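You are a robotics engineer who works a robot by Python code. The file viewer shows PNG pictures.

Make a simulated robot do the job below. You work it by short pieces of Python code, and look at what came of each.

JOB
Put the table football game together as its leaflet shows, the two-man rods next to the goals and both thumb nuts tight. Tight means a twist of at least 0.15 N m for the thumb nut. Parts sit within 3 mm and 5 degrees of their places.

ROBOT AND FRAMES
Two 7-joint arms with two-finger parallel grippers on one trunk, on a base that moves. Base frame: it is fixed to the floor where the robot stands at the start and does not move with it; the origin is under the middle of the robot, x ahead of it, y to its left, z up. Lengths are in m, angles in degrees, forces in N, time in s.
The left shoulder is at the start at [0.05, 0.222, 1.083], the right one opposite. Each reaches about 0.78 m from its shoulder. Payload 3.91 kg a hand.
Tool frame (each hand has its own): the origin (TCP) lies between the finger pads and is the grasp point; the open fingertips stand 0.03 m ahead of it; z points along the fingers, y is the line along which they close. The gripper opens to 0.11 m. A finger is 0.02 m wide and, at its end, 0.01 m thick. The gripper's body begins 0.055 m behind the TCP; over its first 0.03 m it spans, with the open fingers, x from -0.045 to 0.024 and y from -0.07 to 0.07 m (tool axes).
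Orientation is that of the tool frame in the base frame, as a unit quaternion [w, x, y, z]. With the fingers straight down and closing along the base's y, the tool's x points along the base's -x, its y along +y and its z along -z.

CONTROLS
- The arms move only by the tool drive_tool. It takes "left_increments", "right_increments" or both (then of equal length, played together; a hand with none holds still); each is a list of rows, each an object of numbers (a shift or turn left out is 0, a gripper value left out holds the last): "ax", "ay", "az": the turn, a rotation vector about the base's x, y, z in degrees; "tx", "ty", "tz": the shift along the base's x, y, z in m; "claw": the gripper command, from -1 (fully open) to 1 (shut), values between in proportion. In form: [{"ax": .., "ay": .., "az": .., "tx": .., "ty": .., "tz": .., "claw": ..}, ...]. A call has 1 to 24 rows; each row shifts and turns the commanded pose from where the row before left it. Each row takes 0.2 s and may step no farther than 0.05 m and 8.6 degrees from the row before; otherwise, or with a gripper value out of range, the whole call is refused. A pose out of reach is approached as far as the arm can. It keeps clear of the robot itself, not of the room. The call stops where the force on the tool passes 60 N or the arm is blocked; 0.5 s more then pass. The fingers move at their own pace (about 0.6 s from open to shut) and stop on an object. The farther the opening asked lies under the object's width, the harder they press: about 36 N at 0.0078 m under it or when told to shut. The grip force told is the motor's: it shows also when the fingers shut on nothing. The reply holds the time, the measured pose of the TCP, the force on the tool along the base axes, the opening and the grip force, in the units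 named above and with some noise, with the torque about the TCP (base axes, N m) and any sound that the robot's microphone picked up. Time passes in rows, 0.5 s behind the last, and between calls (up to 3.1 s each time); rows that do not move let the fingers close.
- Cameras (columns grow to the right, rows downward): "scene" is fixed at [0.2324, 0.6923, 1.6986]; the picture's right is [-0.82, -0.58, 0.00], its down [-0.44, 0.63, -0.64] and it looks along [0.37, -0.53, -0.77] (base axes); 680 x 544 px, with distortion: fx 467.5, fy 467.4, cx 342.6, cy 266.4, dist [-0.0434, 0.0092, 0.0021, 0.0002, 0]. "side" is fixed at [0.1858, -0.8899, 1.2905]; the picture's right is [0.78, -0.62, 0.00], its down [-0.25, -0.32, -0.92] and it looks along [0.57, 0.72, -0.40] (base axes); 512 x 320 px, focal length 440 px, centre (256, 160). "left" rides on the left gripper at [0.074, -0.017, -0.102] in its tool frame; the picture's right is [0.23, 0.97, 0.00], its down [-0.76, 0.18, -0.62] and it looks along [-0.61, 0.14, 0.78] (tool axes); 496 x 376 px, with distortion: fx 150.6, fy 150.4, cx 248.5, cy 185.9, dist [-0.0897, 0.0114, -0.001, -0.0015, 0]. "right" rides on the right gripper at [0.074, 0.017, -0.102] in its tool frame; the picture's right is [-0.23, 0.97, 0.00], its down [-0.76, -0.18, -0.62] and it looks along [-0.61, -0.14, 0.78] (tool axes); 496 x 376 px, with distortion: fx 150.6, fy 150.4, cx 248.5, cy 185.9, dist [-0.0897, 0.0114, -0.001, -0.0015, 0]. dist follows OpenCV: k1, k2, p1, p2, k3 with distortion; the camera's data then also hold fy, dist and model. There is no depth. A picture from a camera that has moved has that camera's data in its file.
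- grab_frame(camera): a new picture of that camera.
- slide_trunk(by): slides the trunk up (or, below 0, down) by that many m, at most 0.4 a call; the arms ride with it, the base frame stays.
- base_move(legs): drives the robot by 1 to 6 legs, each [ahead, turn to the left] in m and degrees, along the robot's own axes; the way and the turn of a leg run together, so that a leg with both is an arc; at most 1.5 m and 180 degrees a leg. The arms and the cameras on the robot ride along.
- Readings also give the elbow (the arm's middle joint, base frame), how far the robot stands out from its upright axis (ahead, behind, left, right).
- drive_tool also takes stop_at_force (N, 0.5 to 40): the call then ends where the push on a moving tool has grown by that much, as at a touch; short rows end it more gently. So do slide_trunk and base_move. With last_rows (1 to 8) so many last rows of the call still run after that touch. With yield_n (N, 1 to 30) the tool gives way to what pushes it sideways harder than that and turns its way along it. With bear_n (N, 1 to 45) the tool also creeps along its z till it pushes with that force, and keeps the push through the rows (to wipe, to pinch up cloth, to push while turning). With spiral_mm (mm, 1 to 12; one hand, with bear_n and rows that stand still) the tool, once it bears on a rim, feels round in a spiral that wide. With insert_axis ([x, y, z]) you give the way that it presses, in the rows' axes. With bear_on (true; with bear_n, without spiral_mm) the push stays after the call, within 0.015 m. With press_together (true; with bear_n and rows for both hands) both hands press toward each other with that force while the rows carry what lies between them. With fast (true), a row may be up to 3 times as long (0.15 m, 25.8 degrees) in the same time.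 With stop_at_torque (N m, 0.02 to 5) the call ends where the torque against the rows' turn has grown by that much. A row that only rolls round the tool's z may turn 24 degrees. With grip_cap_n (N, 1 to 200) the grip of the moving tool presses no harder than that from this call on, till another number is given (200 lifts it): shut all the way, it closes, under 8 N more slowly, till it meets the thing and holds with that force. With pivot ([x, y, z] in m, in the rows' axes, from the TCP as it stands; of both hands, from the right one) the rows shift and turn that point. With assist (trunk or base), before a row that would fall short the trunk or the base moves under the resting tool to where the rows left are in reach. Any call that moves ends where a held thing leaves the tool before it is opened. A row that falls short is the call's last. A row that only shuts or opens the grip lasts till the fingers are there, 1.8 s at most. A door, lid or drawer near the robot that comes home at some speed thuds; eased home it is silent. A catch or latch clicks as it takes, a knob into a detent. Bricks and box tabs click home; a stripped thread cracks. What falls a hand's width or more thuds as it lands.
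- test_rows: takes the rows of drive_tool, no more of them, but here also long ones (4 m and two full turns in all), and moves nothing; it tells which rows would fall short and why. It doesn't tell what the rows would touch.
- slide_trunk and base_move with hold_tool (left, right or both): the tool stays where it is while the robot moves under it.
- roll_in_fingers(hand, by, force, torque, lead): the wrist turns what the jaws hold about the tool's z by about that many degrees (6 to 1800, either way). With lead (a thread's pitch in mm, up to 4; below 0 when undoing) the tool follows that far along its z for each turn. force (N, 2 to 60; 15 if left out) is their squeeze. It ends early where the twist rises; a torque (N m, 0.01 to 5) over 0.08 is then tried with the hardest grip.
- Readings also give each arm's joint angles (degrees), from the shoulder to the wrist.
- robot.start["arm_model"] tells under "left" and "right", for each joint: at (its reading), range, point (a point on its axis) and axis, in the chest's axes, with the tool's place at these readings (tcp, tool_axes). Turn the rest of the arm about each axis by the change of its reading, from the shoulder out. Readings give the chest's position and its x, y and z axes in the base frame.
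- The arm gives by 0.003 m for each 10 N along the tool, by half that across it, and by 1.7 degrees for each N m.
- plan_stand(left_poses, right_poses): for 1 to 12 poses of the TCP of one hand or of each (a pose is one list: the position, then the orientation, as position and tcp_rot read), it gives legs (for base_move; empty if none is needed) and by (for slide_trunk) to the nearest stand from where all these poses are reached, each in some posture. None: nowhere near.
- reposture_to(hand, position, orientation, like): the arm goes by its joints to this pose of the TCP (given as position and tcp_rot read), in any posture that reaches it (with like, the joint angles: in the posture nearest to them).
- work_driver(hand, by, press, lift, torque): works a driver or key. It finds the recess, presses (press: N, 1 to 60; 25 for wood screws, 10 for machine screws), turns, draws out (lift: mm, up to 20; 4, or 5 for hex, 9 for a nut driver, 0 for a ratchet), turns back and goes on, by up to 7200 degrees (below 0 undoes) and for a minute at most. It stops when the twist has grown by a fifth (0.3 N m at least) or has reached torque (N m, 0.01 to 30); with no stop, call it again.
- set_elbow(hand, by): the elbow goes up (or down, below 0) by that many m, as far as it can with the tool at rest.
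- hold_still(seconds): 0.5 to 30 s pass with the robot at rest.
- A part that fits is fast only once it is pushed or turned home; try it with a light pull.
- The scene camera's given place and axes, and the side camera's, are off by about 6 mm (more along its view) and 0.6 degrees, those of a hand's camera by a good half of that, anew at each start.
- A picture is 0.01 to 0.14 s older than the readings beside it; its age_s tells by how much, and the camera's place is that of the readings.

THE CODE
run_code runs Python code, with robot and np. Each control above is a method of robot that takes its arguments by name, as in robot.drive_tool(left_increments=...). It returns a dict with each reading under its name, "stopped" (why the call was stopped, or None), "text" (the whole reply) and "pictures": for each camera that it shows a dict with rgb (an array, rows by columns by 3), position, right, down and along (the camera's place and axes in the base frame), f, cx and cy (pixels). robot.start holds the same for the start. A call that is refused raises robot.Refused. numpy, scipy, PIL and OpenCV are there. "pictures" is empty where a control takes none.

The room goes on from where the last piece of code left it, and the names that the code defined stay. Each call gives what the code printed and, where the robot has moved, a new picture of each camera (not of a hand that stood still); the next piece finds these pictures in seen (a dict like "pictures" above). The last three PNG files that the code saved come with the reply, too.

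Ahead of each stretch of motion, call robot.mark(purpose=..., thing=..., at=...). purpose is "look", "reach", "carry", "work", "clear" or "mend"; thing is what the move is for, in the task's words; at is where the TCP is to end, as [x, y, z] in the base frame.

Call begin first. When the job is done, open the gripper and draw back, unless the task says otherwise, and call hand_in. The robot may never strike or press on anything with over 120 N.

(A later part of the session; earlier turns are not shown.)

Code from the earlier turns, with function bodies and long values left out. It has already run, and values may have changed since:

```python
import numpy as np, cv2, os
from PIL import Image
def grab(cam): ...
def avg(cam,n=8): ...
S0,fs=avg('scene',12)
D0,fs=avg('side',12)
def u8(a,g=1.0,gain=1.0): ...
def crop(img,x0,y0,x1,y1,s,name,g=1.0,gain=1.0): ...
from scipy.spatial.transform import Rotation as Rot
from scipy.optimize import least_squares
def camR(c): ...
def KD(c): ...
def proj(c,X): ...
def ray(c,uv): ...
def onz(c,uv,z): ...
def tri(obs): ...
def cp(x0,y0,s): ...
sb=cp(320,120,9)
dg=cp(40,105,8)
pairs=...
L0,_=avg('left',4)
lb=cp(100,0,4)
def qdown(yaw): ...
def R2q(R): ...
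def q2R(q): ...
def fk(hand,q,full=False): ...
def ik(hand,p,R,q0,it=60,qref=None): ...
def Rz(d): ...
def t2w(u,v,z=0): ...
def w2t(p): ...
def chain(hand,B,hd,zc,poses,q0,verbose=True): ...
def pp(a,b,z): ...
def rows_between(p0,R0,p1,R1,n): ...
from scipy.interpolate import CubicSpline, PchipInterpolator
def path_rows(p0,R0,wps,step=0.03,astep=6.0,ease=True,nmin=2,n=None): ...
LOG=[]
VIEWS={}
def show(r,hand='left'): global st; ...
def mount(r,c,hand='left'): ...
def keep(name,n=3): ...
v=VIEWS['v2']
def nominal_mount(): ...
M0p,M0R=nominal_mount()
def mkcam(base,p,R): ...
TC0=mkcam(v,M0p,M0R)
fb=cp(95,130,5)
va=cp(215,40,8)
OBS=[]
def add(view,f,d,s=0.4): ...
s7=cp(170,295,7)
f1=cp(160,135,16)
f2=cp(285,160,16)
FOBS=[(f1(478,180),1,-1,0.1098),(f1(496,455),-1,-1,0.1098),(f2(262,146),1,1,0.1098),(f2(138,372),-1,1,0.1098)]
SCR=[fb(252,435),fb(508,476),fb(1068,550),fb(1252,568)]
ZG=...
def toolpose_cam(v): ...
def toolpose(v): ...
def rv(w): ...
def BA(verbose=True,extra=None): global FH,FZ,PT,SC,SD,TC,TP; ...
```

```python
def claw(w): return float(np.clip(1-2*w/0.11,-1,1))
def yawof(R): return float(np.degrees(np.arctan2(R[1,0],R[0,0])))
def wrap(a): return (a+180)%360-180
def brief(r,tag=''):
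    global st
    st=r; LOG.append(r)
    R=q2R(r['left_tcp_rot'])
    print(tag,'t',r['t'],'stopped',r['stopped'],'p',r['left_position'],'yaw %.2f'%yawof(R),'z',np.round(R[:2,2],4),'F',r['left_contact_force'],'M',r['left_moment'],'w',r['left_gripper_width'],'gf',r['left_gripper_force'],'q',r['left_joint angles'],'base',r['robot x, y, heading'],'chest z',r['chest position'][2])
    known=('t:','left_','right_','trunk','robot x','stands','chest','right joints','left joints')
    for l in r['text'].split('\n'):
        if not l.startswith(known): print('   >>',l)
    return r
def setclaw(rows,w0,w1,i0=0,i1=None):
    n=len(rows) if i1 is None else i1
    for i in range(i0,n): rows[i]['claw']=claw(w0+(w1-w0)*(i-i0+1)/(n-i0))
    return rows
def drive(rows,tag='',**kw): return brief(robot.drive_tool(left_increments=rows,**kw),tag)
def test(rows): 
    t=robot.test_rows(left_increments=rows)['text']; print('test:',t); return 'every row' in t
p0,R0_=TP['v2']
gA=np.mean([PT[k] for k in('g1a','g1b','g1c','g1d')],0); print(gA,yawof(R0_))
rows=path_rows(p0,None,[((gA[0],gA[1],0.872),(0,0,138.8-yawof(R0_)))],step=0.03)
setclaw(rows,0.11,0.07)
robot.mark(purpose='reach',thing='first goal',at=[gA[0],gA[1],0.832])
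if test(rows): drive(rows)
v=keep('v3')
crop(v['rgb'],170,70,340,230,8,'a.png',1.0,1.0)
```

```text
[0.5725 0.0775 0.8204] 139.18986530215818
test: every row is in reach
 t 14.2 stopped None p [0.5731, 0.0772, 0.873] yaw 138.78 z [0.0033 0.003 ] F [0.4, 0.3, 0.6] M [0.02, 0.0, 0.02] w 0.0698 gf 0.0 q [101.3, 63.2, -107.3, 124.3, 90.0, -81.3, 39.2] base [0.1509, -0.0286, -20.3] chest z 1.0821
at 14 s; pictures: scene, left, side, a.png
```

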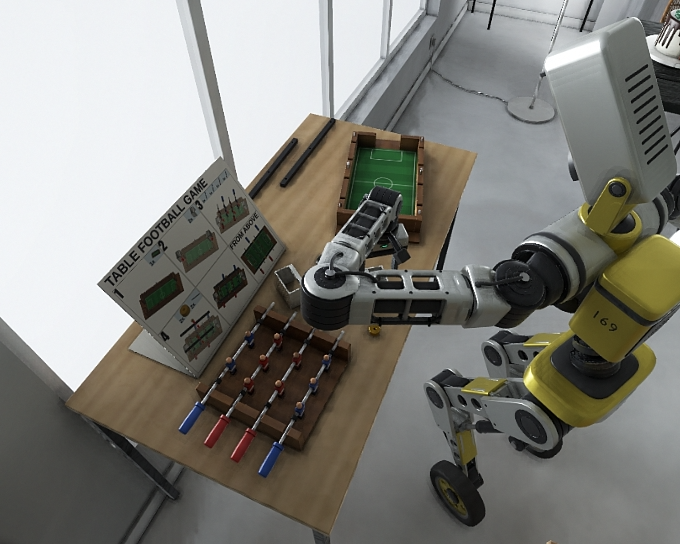

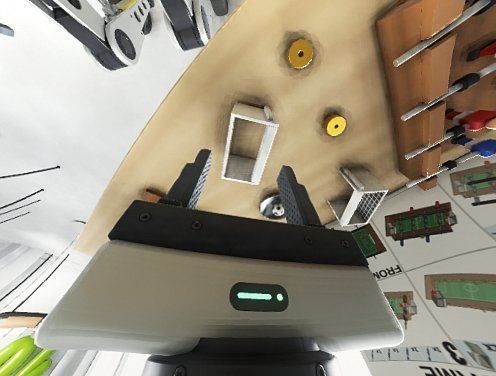

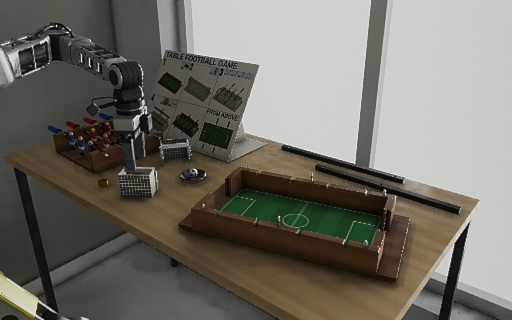

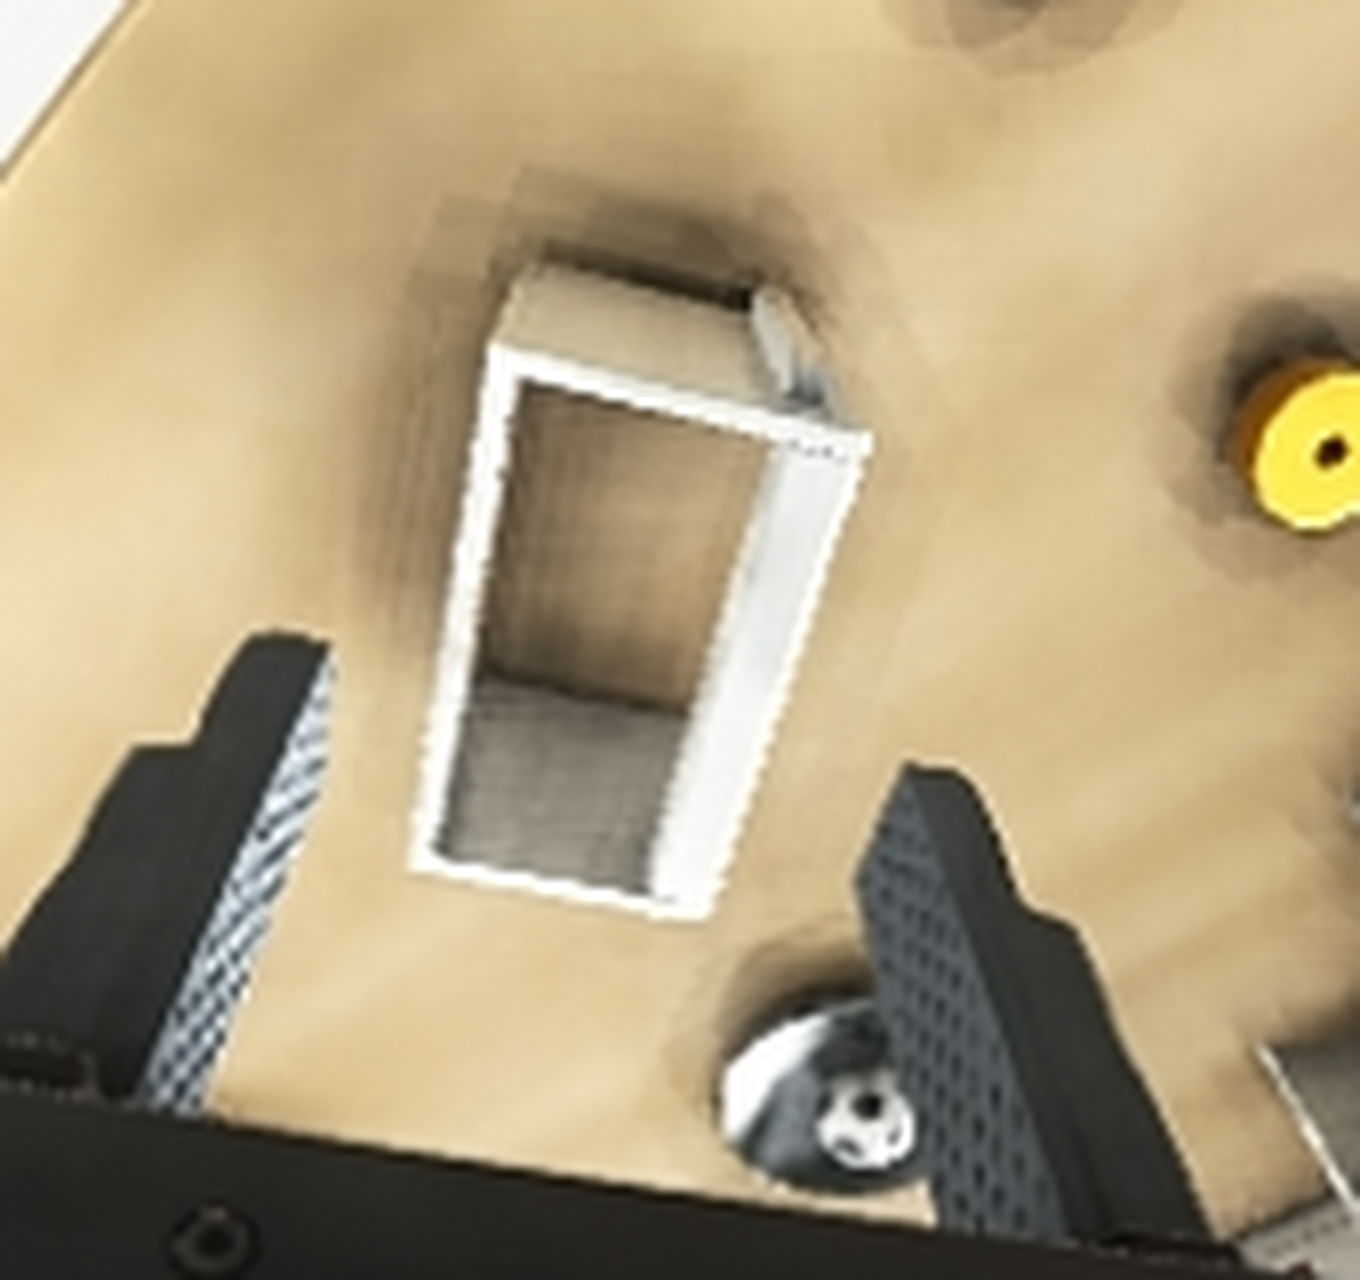

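```python
v3=cp(170,70,8)
add('v3',v3,dict(g1b=(491,343),g1c=(873,436),g1d=(708,919),g1a=(410,868)),0.4)
add('v3',v3,dict(nut2=(1331,450),ball=(868,1124)),0.3)
FOBS+=[(v3(331,644),1,-1,0.0698),(v3(908,763),1,1,0.0698),(v3(855,879),-1,1,0.0698)]
def ortho(c,org,Rf,xr,yr,z,res=0.0002,name=None,g=1.0,gain=1.0,grid=0.01,marks=(),lines=()):
    """frame org,Rf ; image columns=+y? -> columns along frame x, rows along -y"""
    xs=np.arange(xr[0],xr[1],res); ys=np.arange(yr[1],yr[0],-res); X,Y=np.meshgrid(xs,ys)
    Pw=np.stack([X.ravel(),Y.ravel(),np.full(X.size,z)],1)@np.array(Rf).T+org
    uv=proj(c,Pw).astype(np.float32)
    im=cv2.remap(c['rgb'].astype(np.float32),uv[:,0].reshape(X.shape),uv[:,1].reshape(X.shape),cv2.INTER_CUBIC)
    out=u8(im,g,gain).copy()
    px=lambda x,y:(int(round((x-xr[0])/res)),int(round((yr[1]-y)/res)))
    if grid:
        for x in np.arange(np.ceil(xr[0]/grid),xr[1]/grid)*grid:
            cv2.putText(out,'%d'%round(x*1000),(px(x,0)[0]-10,12),cv2.FONT_HERSHEY_SIMPLEX,0.4,(255,0,255),1)
            for y in np.arange(np.ceil(yr[0]/grid),yr[1]/grid)*grid: cv2.drawMarker(out,px(x,y),(255,0,255),cv2.MARKER_CROSS,5,1)
        for y in np.arange(np.ceil(yr[0]/grid),yr[1]/grid)*grid: cv2.putText(out,'%d'%round(y*1000),(2,px(0,y)[1]+4),cv2.FONT_HERSHEY_SIMPLEX,0.4,(255,0,255),1)
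    for m in marks: cv2.drawMarker(out,px(*m[:2]),(255,0,0),cv2.MARKER_CROSS,11,1)
    for a,b in lines: cv2.line(out,px(*a),px(*b),(0,255,255),1)
    if name: Image.fromarray(out).save(name)
    return out
v=VIEWS['v3']; crop(v['rgb'],280,30,460,200,7,'b.png',1.0,1.0)
CAMS=BA()
print({k:PT[k] for k in('g1a','g1b','g1c','g1d')})
p,R=TP['v3']; print(p,yawof(R),R[:,2])
ortho(CAMS['v3'],[p[0],p[1],0],Rz(yawof(R)),(-0.06,0.07),(-0.05,0.05),PT['g1a'][2],0.0001,'a.png',1.5)
```

```text
scene [ 0.0984  0.9396 -2.4529  0.0516 -3.573   3.7219] side [-0.6681  1.8144 -3.4608  0.8258  1.1116 -3.3254]
mount [ 1.6536  1.7214  2.8977 -1.2819 -0.6243  0.9091] +- [0.5044 0.4573 1.244  1.9699 2.7732 2.1284] fing [ 0.0093  0.0295  0.0238 -0.0631  0.0243  0.0442 -0.     -0.0072]
v0 [-0.2 -0.3 -0.3 -0.2  0.2  0. ] [0.341  0.2157 1.0641]
v1 [-0.   0.7  0.4  0.4 -0.3  0.7] [0.3579 0.2376 0.9998]
v2 [ 0.2 -0.2  0.1  0.  -0.3 -0.5] [0.5693 0.0735 1.0004]
v3 [ 0.1 -0.2 -0.1  0.   0.1  0. ] [0.5733 0.0768 0.8728]
scene rms 0.23 max 0.82 b4a
side rms 0.20 max 0.77 g1a
v0 rms 0.46 max 0.89 t3
v1 rms 0.18 max 0.60 b2b
v2 rms 0.26 max 0.93 g2b
v3 rms 0.08 max 0.16 g1d
fing rms 0.33 max 0.83 
scr rms 0.11 max 0.17 
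{'g1a': array([0.5864, 0.0337, 0.8197]), 'g1b': array([0.5276, 0.0855, 0.8198]), 'g1c': array([0.5588, 0.1214, 0.8198]), 'g1d': array([0.6177, 0.0699, 0.8197])}
[0.5733 0.0768 0.8728] 138.7528828581516 [ 0.002   0.0031 -1.    ]
at 14 s; pictures: b.png, a.png
```

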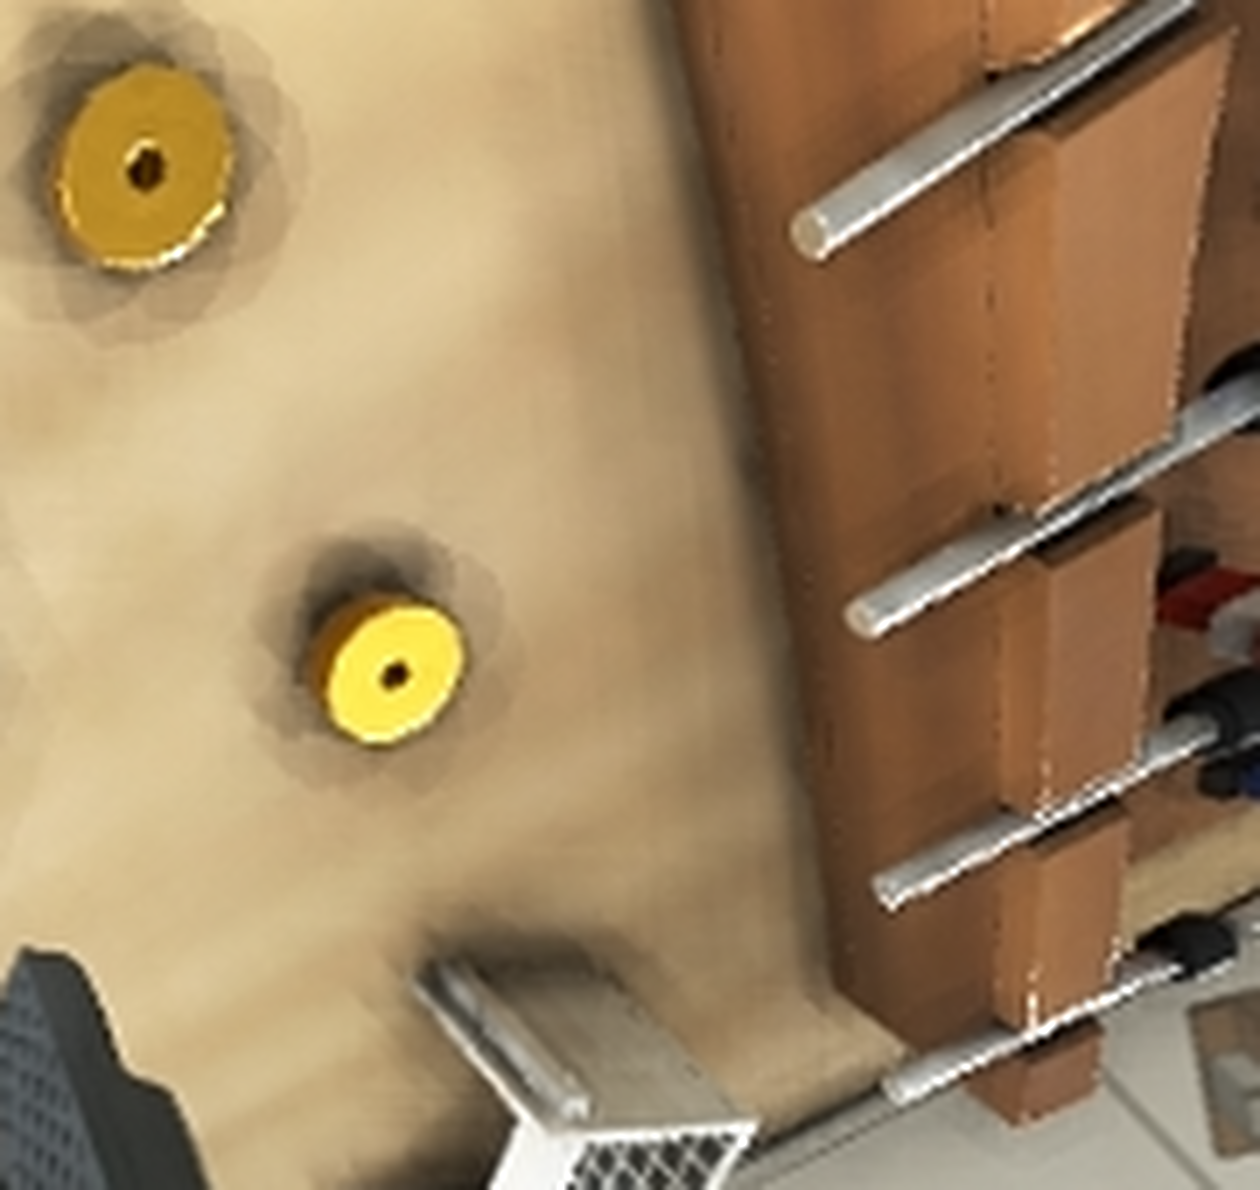

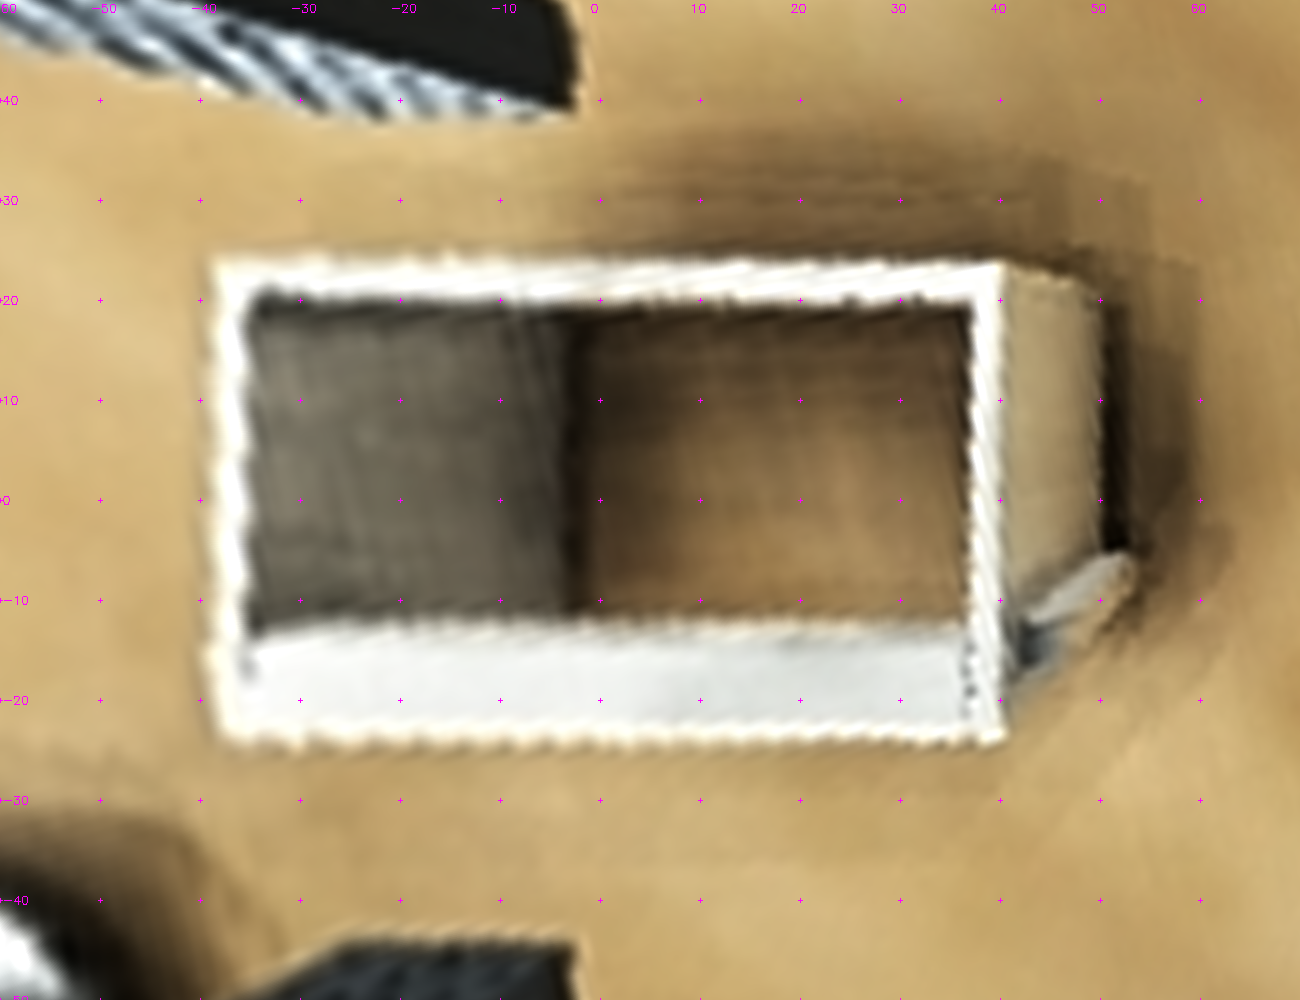

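```python
add('v3',cp(280,30,7),dict(nut1=(146,169),t4=(811,234),t3=(862,619),t2=(887,893),t1=(893,1086),g2c=(757,1122)),0.4)
CAMS=BA(False)
p,R=TP['v3']; tgt=p+Rz(yawof(R))@[0.0008,0,0]; tgt[2]=PT['g1a'][2]+0.0115; print(p,tgt)
rows=path_rows(p,None,[(tgt,None)],step=0.02)
setclaw(rows,0.07,0.062)
rows+=[dict(claw=1.0)]
drive(rows,grip_cap_n=22)
v=keep('v4')
p,R=toolpose(v)
def handcam(v,pose=None):
    p,R=pose if pose is not None else toolpose(v)
    return mkcam(v,p+R@TC['position'],camR(TC)@R.T)
def toolcam(v): return mkcam(v,TC['position'],camR(TC))
FLIP=np.diag([1.,-1,-1])
ortho(toolcam(v),[0,0,0],FLIP,(-0.06,0.07),(-0.05,0.05),-0.0115,0.0001,'a.png',1.5)
crop(v['rgb'],170,70,340,230,8,'b.png',1.0,1.0)
```

```text
[0.5732 0.0768 0.8732] [0.5726 0.0774 0.8309]
 t 16.5 stopped None p [0.572, 0.0787, 0.8298] yaw 138.78 z [0.0007 0.0019] F [-0.6, -0.2, -0.7] M [-0.02, -0.02, -0.03] w 0.047 gf 20.7 q [95.4, 62.2, -109.7, 122.9, 83.9, -76.3, 39.9] base [0.1509, -0.0286, -20.3] chest z 1.0821
at 17 s; pictures: scene, left, side, a.png, b.png
```

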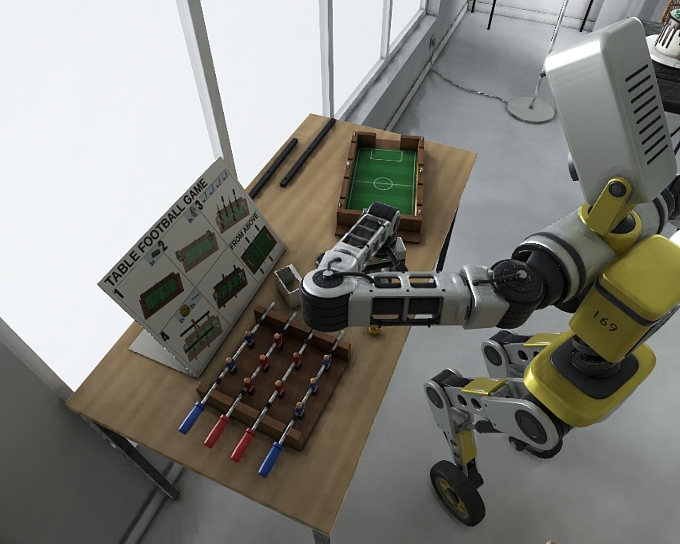

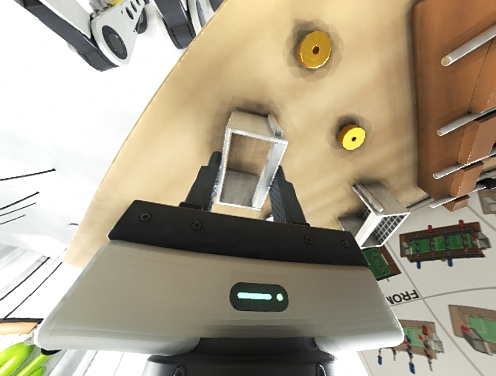

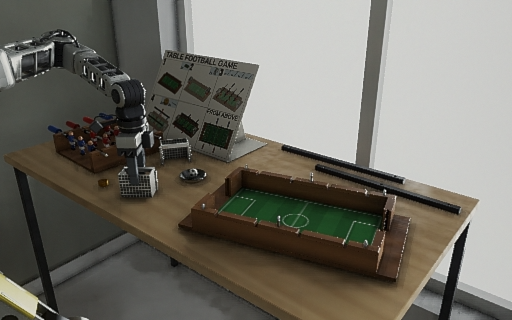

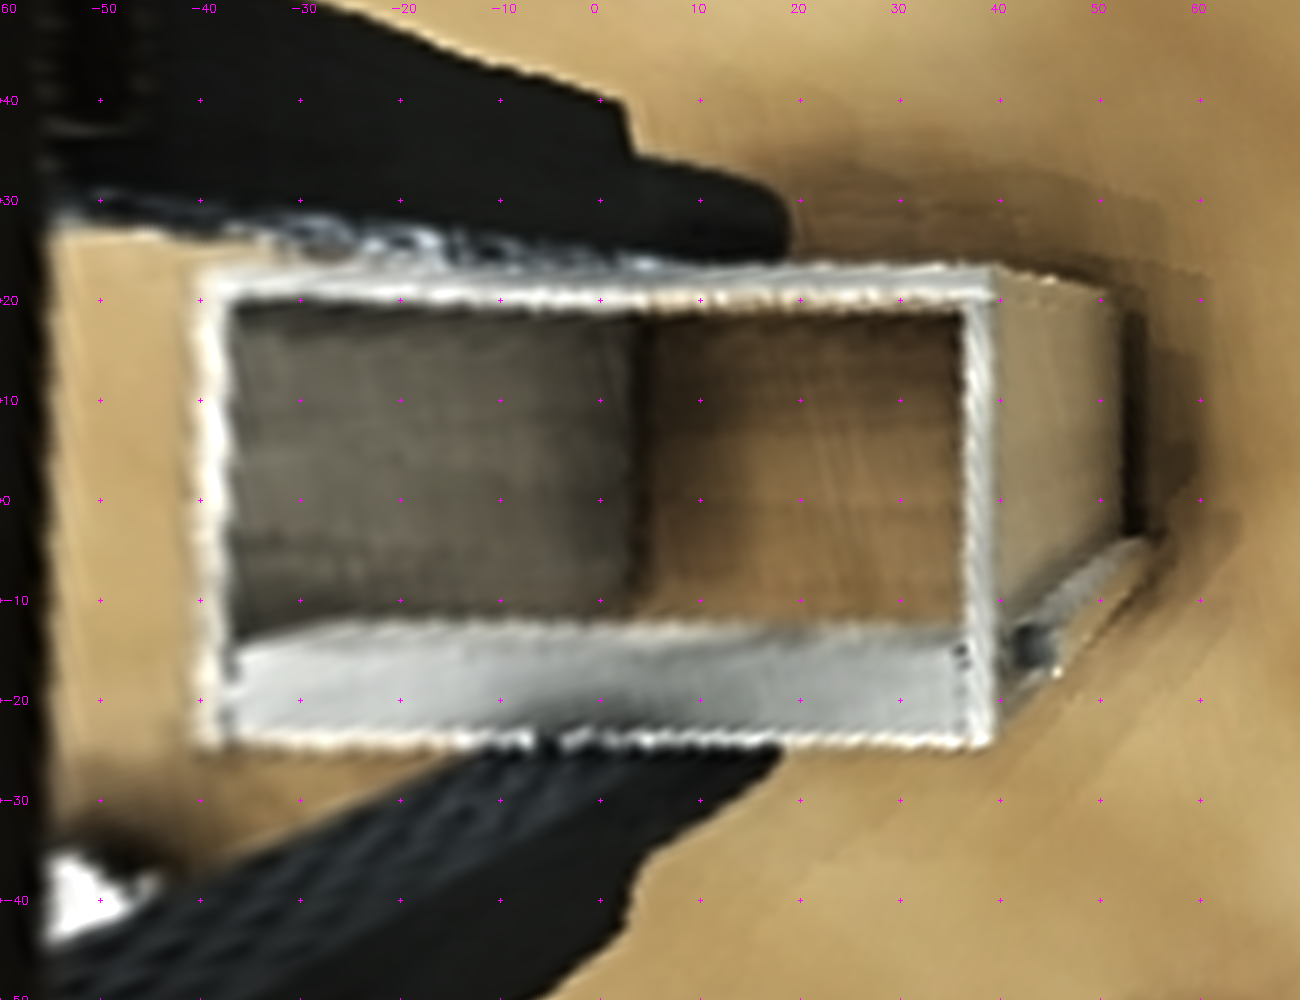

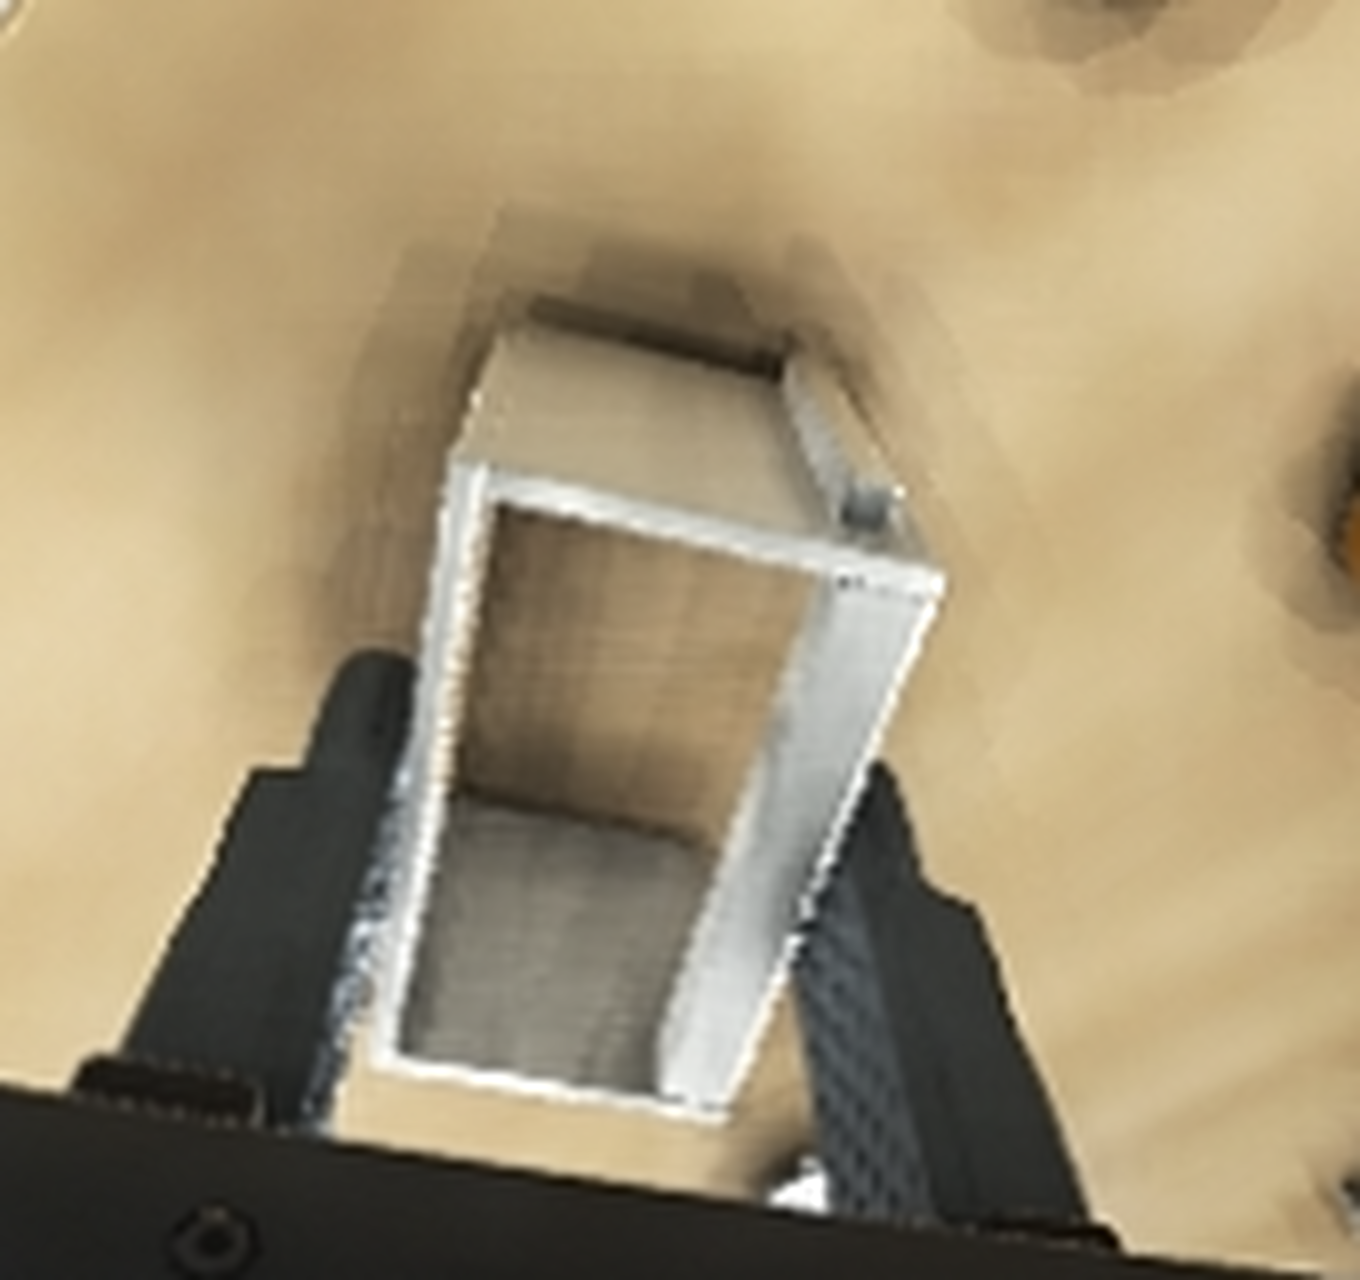

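```python
PC=np.array([0.7793,-0.2835,0]); PA=117.95
def pp(a,b,z): return np.array([PC[0],PC[1],0])+Rz(PA)@np.array([a,b,0])+[0,0,z]
def pinv_(p): return Rz(-PA)@(np.array(p)-[PC[0],PC[1],0])
p,R=toolpose(VIEWS['v4']); print(p)
dy=(PA-90)-yawof(R); tgt=pp(0.2075,0,0.903); print(dy,tgt)
rows=path_rows(p,None,[(p+[0.002,-0.003,0.04],(0,0,0)),(p*0.5+tgt*0.5+[0,0,0.05],(0,0,dy*0.55)),(tgt,(0,0,dy))],step=0.03,astep=7.2)
print(len(rows),max(abs(r['az']) for r in rows))
robot.mark(purpose='carry',thing='first goal',at=list(pp(0.2075,0,0.84)))
if test(rows): drive(rows)
v=keep('v5')
crop(v['rgb'],130,0,400,240,5,'b.png',1.0,1.0)
```

```text
[0.5726 0.0779 0.8298]
-110.8294292378266 [ 0.682  -0.1002  0.903 ]
19 9.266174469693219
test: every row is in reach
Traceback (most recent call last):
  File "code22", line 10, in <module>
    if test(rows): drive(rows)
                   ~~~~~^^^^^^
  File "code19", line 18, in drive
    def drive(rows,tag='',**kw): return brief(robot.drive_tool(left_increments=rows,**kw),tag)
                                              ~~~~~~~~~~~~~~~~^^^^^^^^^^^^^^^^^^^^^^^^^^^
Refused: row 8 steps farther than a row can; nothing moved
at 17 s; pictures: scene, side
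```

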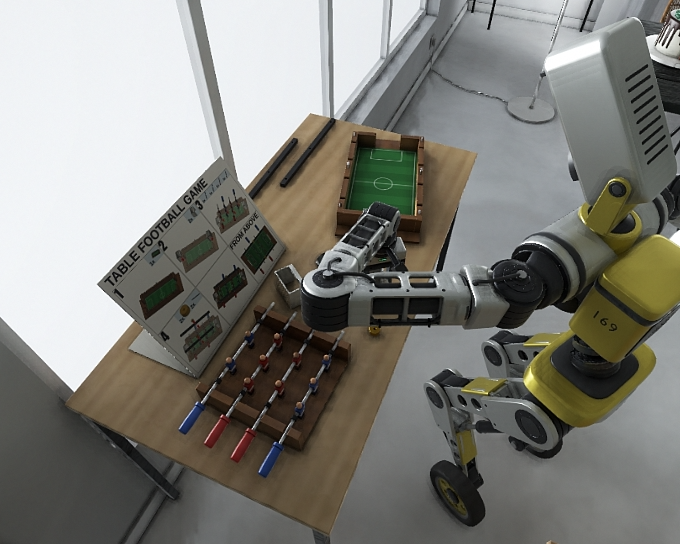

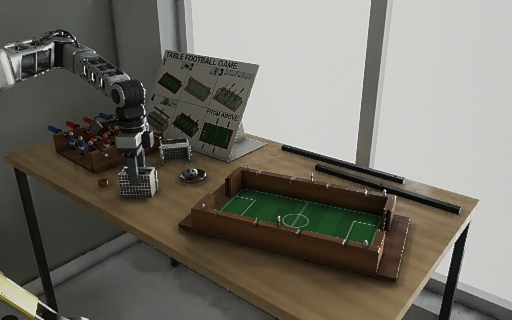

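```python
def path_rows(p0,R0,wps,step=0.03,astep=7.0,ease=True,nmin=2,n=None):
    P=np.array([p0]+[w[0] for w in wps],float); V=[np.zeros(3)]
    for w in wps: V.append(np.array(w[1],float) if w[1] is not None else V[-1])
    V=np.array(V)
    def met(P,V): return np.maximum(np.maximum(np.linalg.norm(np.diff(P,axis=0),axis=1)/step,np.linalg.norm(np.diff(V,axis=0),axis=1)/astep),1e-9)
    s=np.r_[0,np.cumsum(met(P,V))]; f=PchipInterpolator(s,np.c_[P,V])
    sf=np.linspace(0,s[-1],800); Yf=f(sf); L=np.r_[0,np.cumsum(met(Yf[:,:3],Yf[:,3:]))]
    if n is None: n=max(nmin,int(np.ceil(L[-1]+(1.8 if ease and L[-1]>2.2 else 0.8 if ease else 0))))
    w=np.ones(n)
    if ease and n>=5: w[0]=w[-1]=0.35; w[1]=w[-2]=0.75
    elif ease and n>=3: w[0]=w[-1]=0.6
    Y=f(np.interp(np.r_[0,np.cumsum(w)]/w.sum()*L[-1],L,sf)); rows=[]
    for i in range(n):
        d=Y[i+1,:3]-Y[i,:3]
        r=np.degrees((Rot.from_rotvec(np.radians(Y[i+1,3:]))*Rot.from_rotvec(np.radians(Y[i,3:])).inv()).as_rotvec())
        rows.append(dict(tx=float(d[0]),ty=float(d[1]),tz=float(d[2]),ax=float(r[0]),ay=float(r[1]),az=float(r[2])))
    return rows
rows=path_rows(p,None,[(p+[0.002,-0.003,0.04],(0,0,0)),(p*0.5+tgt*0.5+[0,0,0.045],(0,0,dy*0.55)),(tgt,(0,0,dy))],step=0.025,astep=8)
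print(len(rows),max(abs(r['az']) for r in rows))
if test(rows): drive(rows)
v=keep('v5')
crop(v['rgb'],130,0,400,240,5,'b.png',1.0,1.0)
```

```text
18 7.7393560341831495
test: every row is in reach
 t 20.7 stopped None p [0.6807, -0.1006, 0.9022] yaw 28.13 z [0.0078 0.0019] F [-0.4, 1.2, -1.2] M [-0.03, -0.01, -0.02] w 0.047 gf 20.5 q [96.1, 24.3, -97.9, 77.0, 96.3, -86.0, -79.6] base [0.1509, -0.0286, -20.3] chest z 1.0817
at 21 s; pictures: scene, left, side, b.png
```

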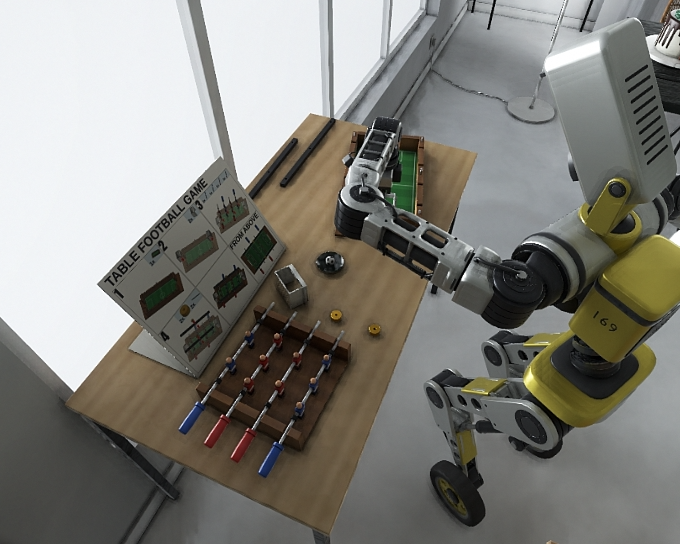

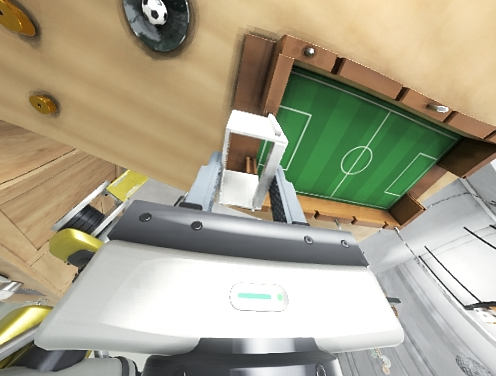

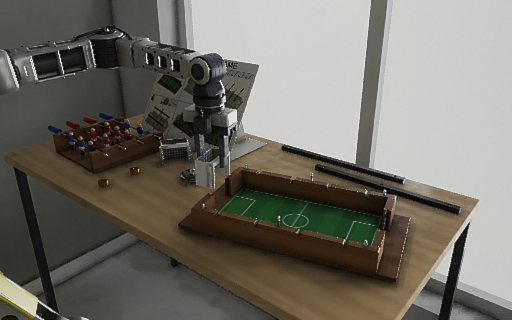

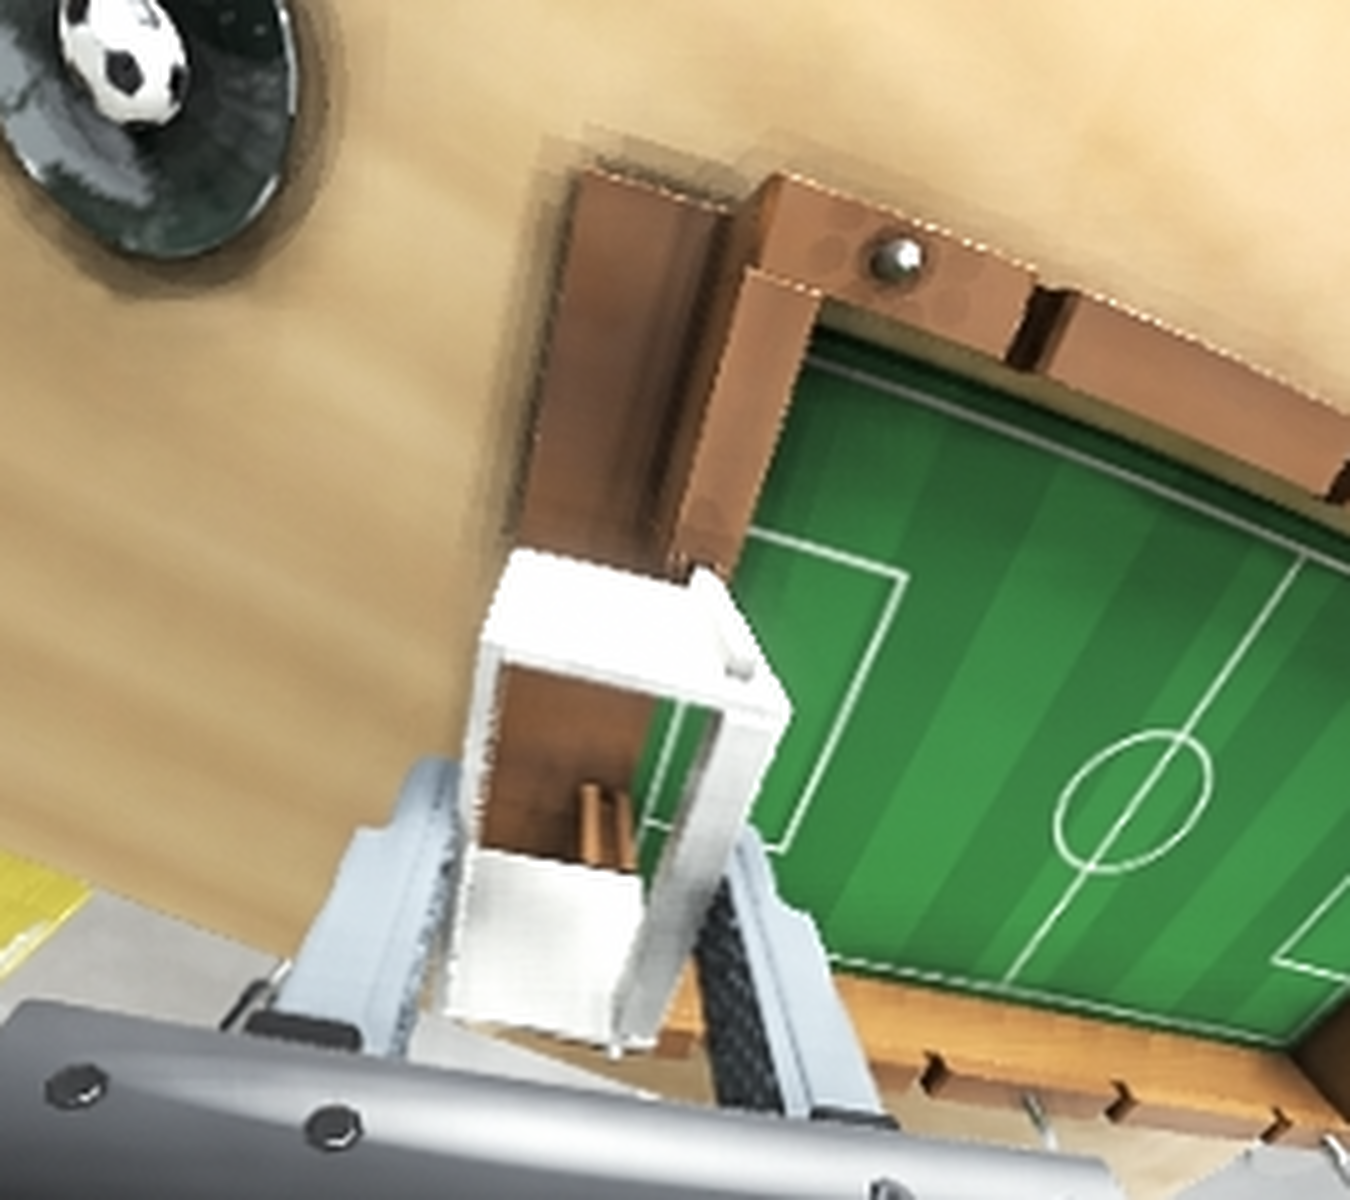

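```python
v=VIEWS['v5']; c5=handcam(v); print(toolpose_cam(v),toolpose(v))
ortho(c5,[PC[0],PC[1],0],Rz(PA),(-0.25,0.25),(-0.135,0.135),0.768,0.00033,'a.png',0.9,grid=0.02)
ortho(c5,[PC[0],PC[1],0],Rz(PA),(-0.06,0.24),(-0.13,0.0),0.8155,0.0002,'b.png',0.9,grid=0.01)
ortho(SC,[PC[0],PC[1],0],Rz(PA),(-0.25,0.25),(-0.135,0.135),0.768,0.00033,'c.png',0.9,grid=0.02)
```

```text
(array([ 0.6814, -0.1004,  0.9022]), array([[ 0.8818,  0.4715,  0.0046],
       [ 0.4715, -0.8819,  0.0019],
       [ 0.0049,  0.0005, -1.    ]])) (array([ 0.6811, -0.1005,  0.9022]), array([[ 0.8819,  0.4715,  0.0059],
       [ 0.4715, -0.8819,  0.0019],
       [ 0.0061,  0.0011, -1.    ]]))
at 21 s; pictures: a.png, b.png, c.png
```

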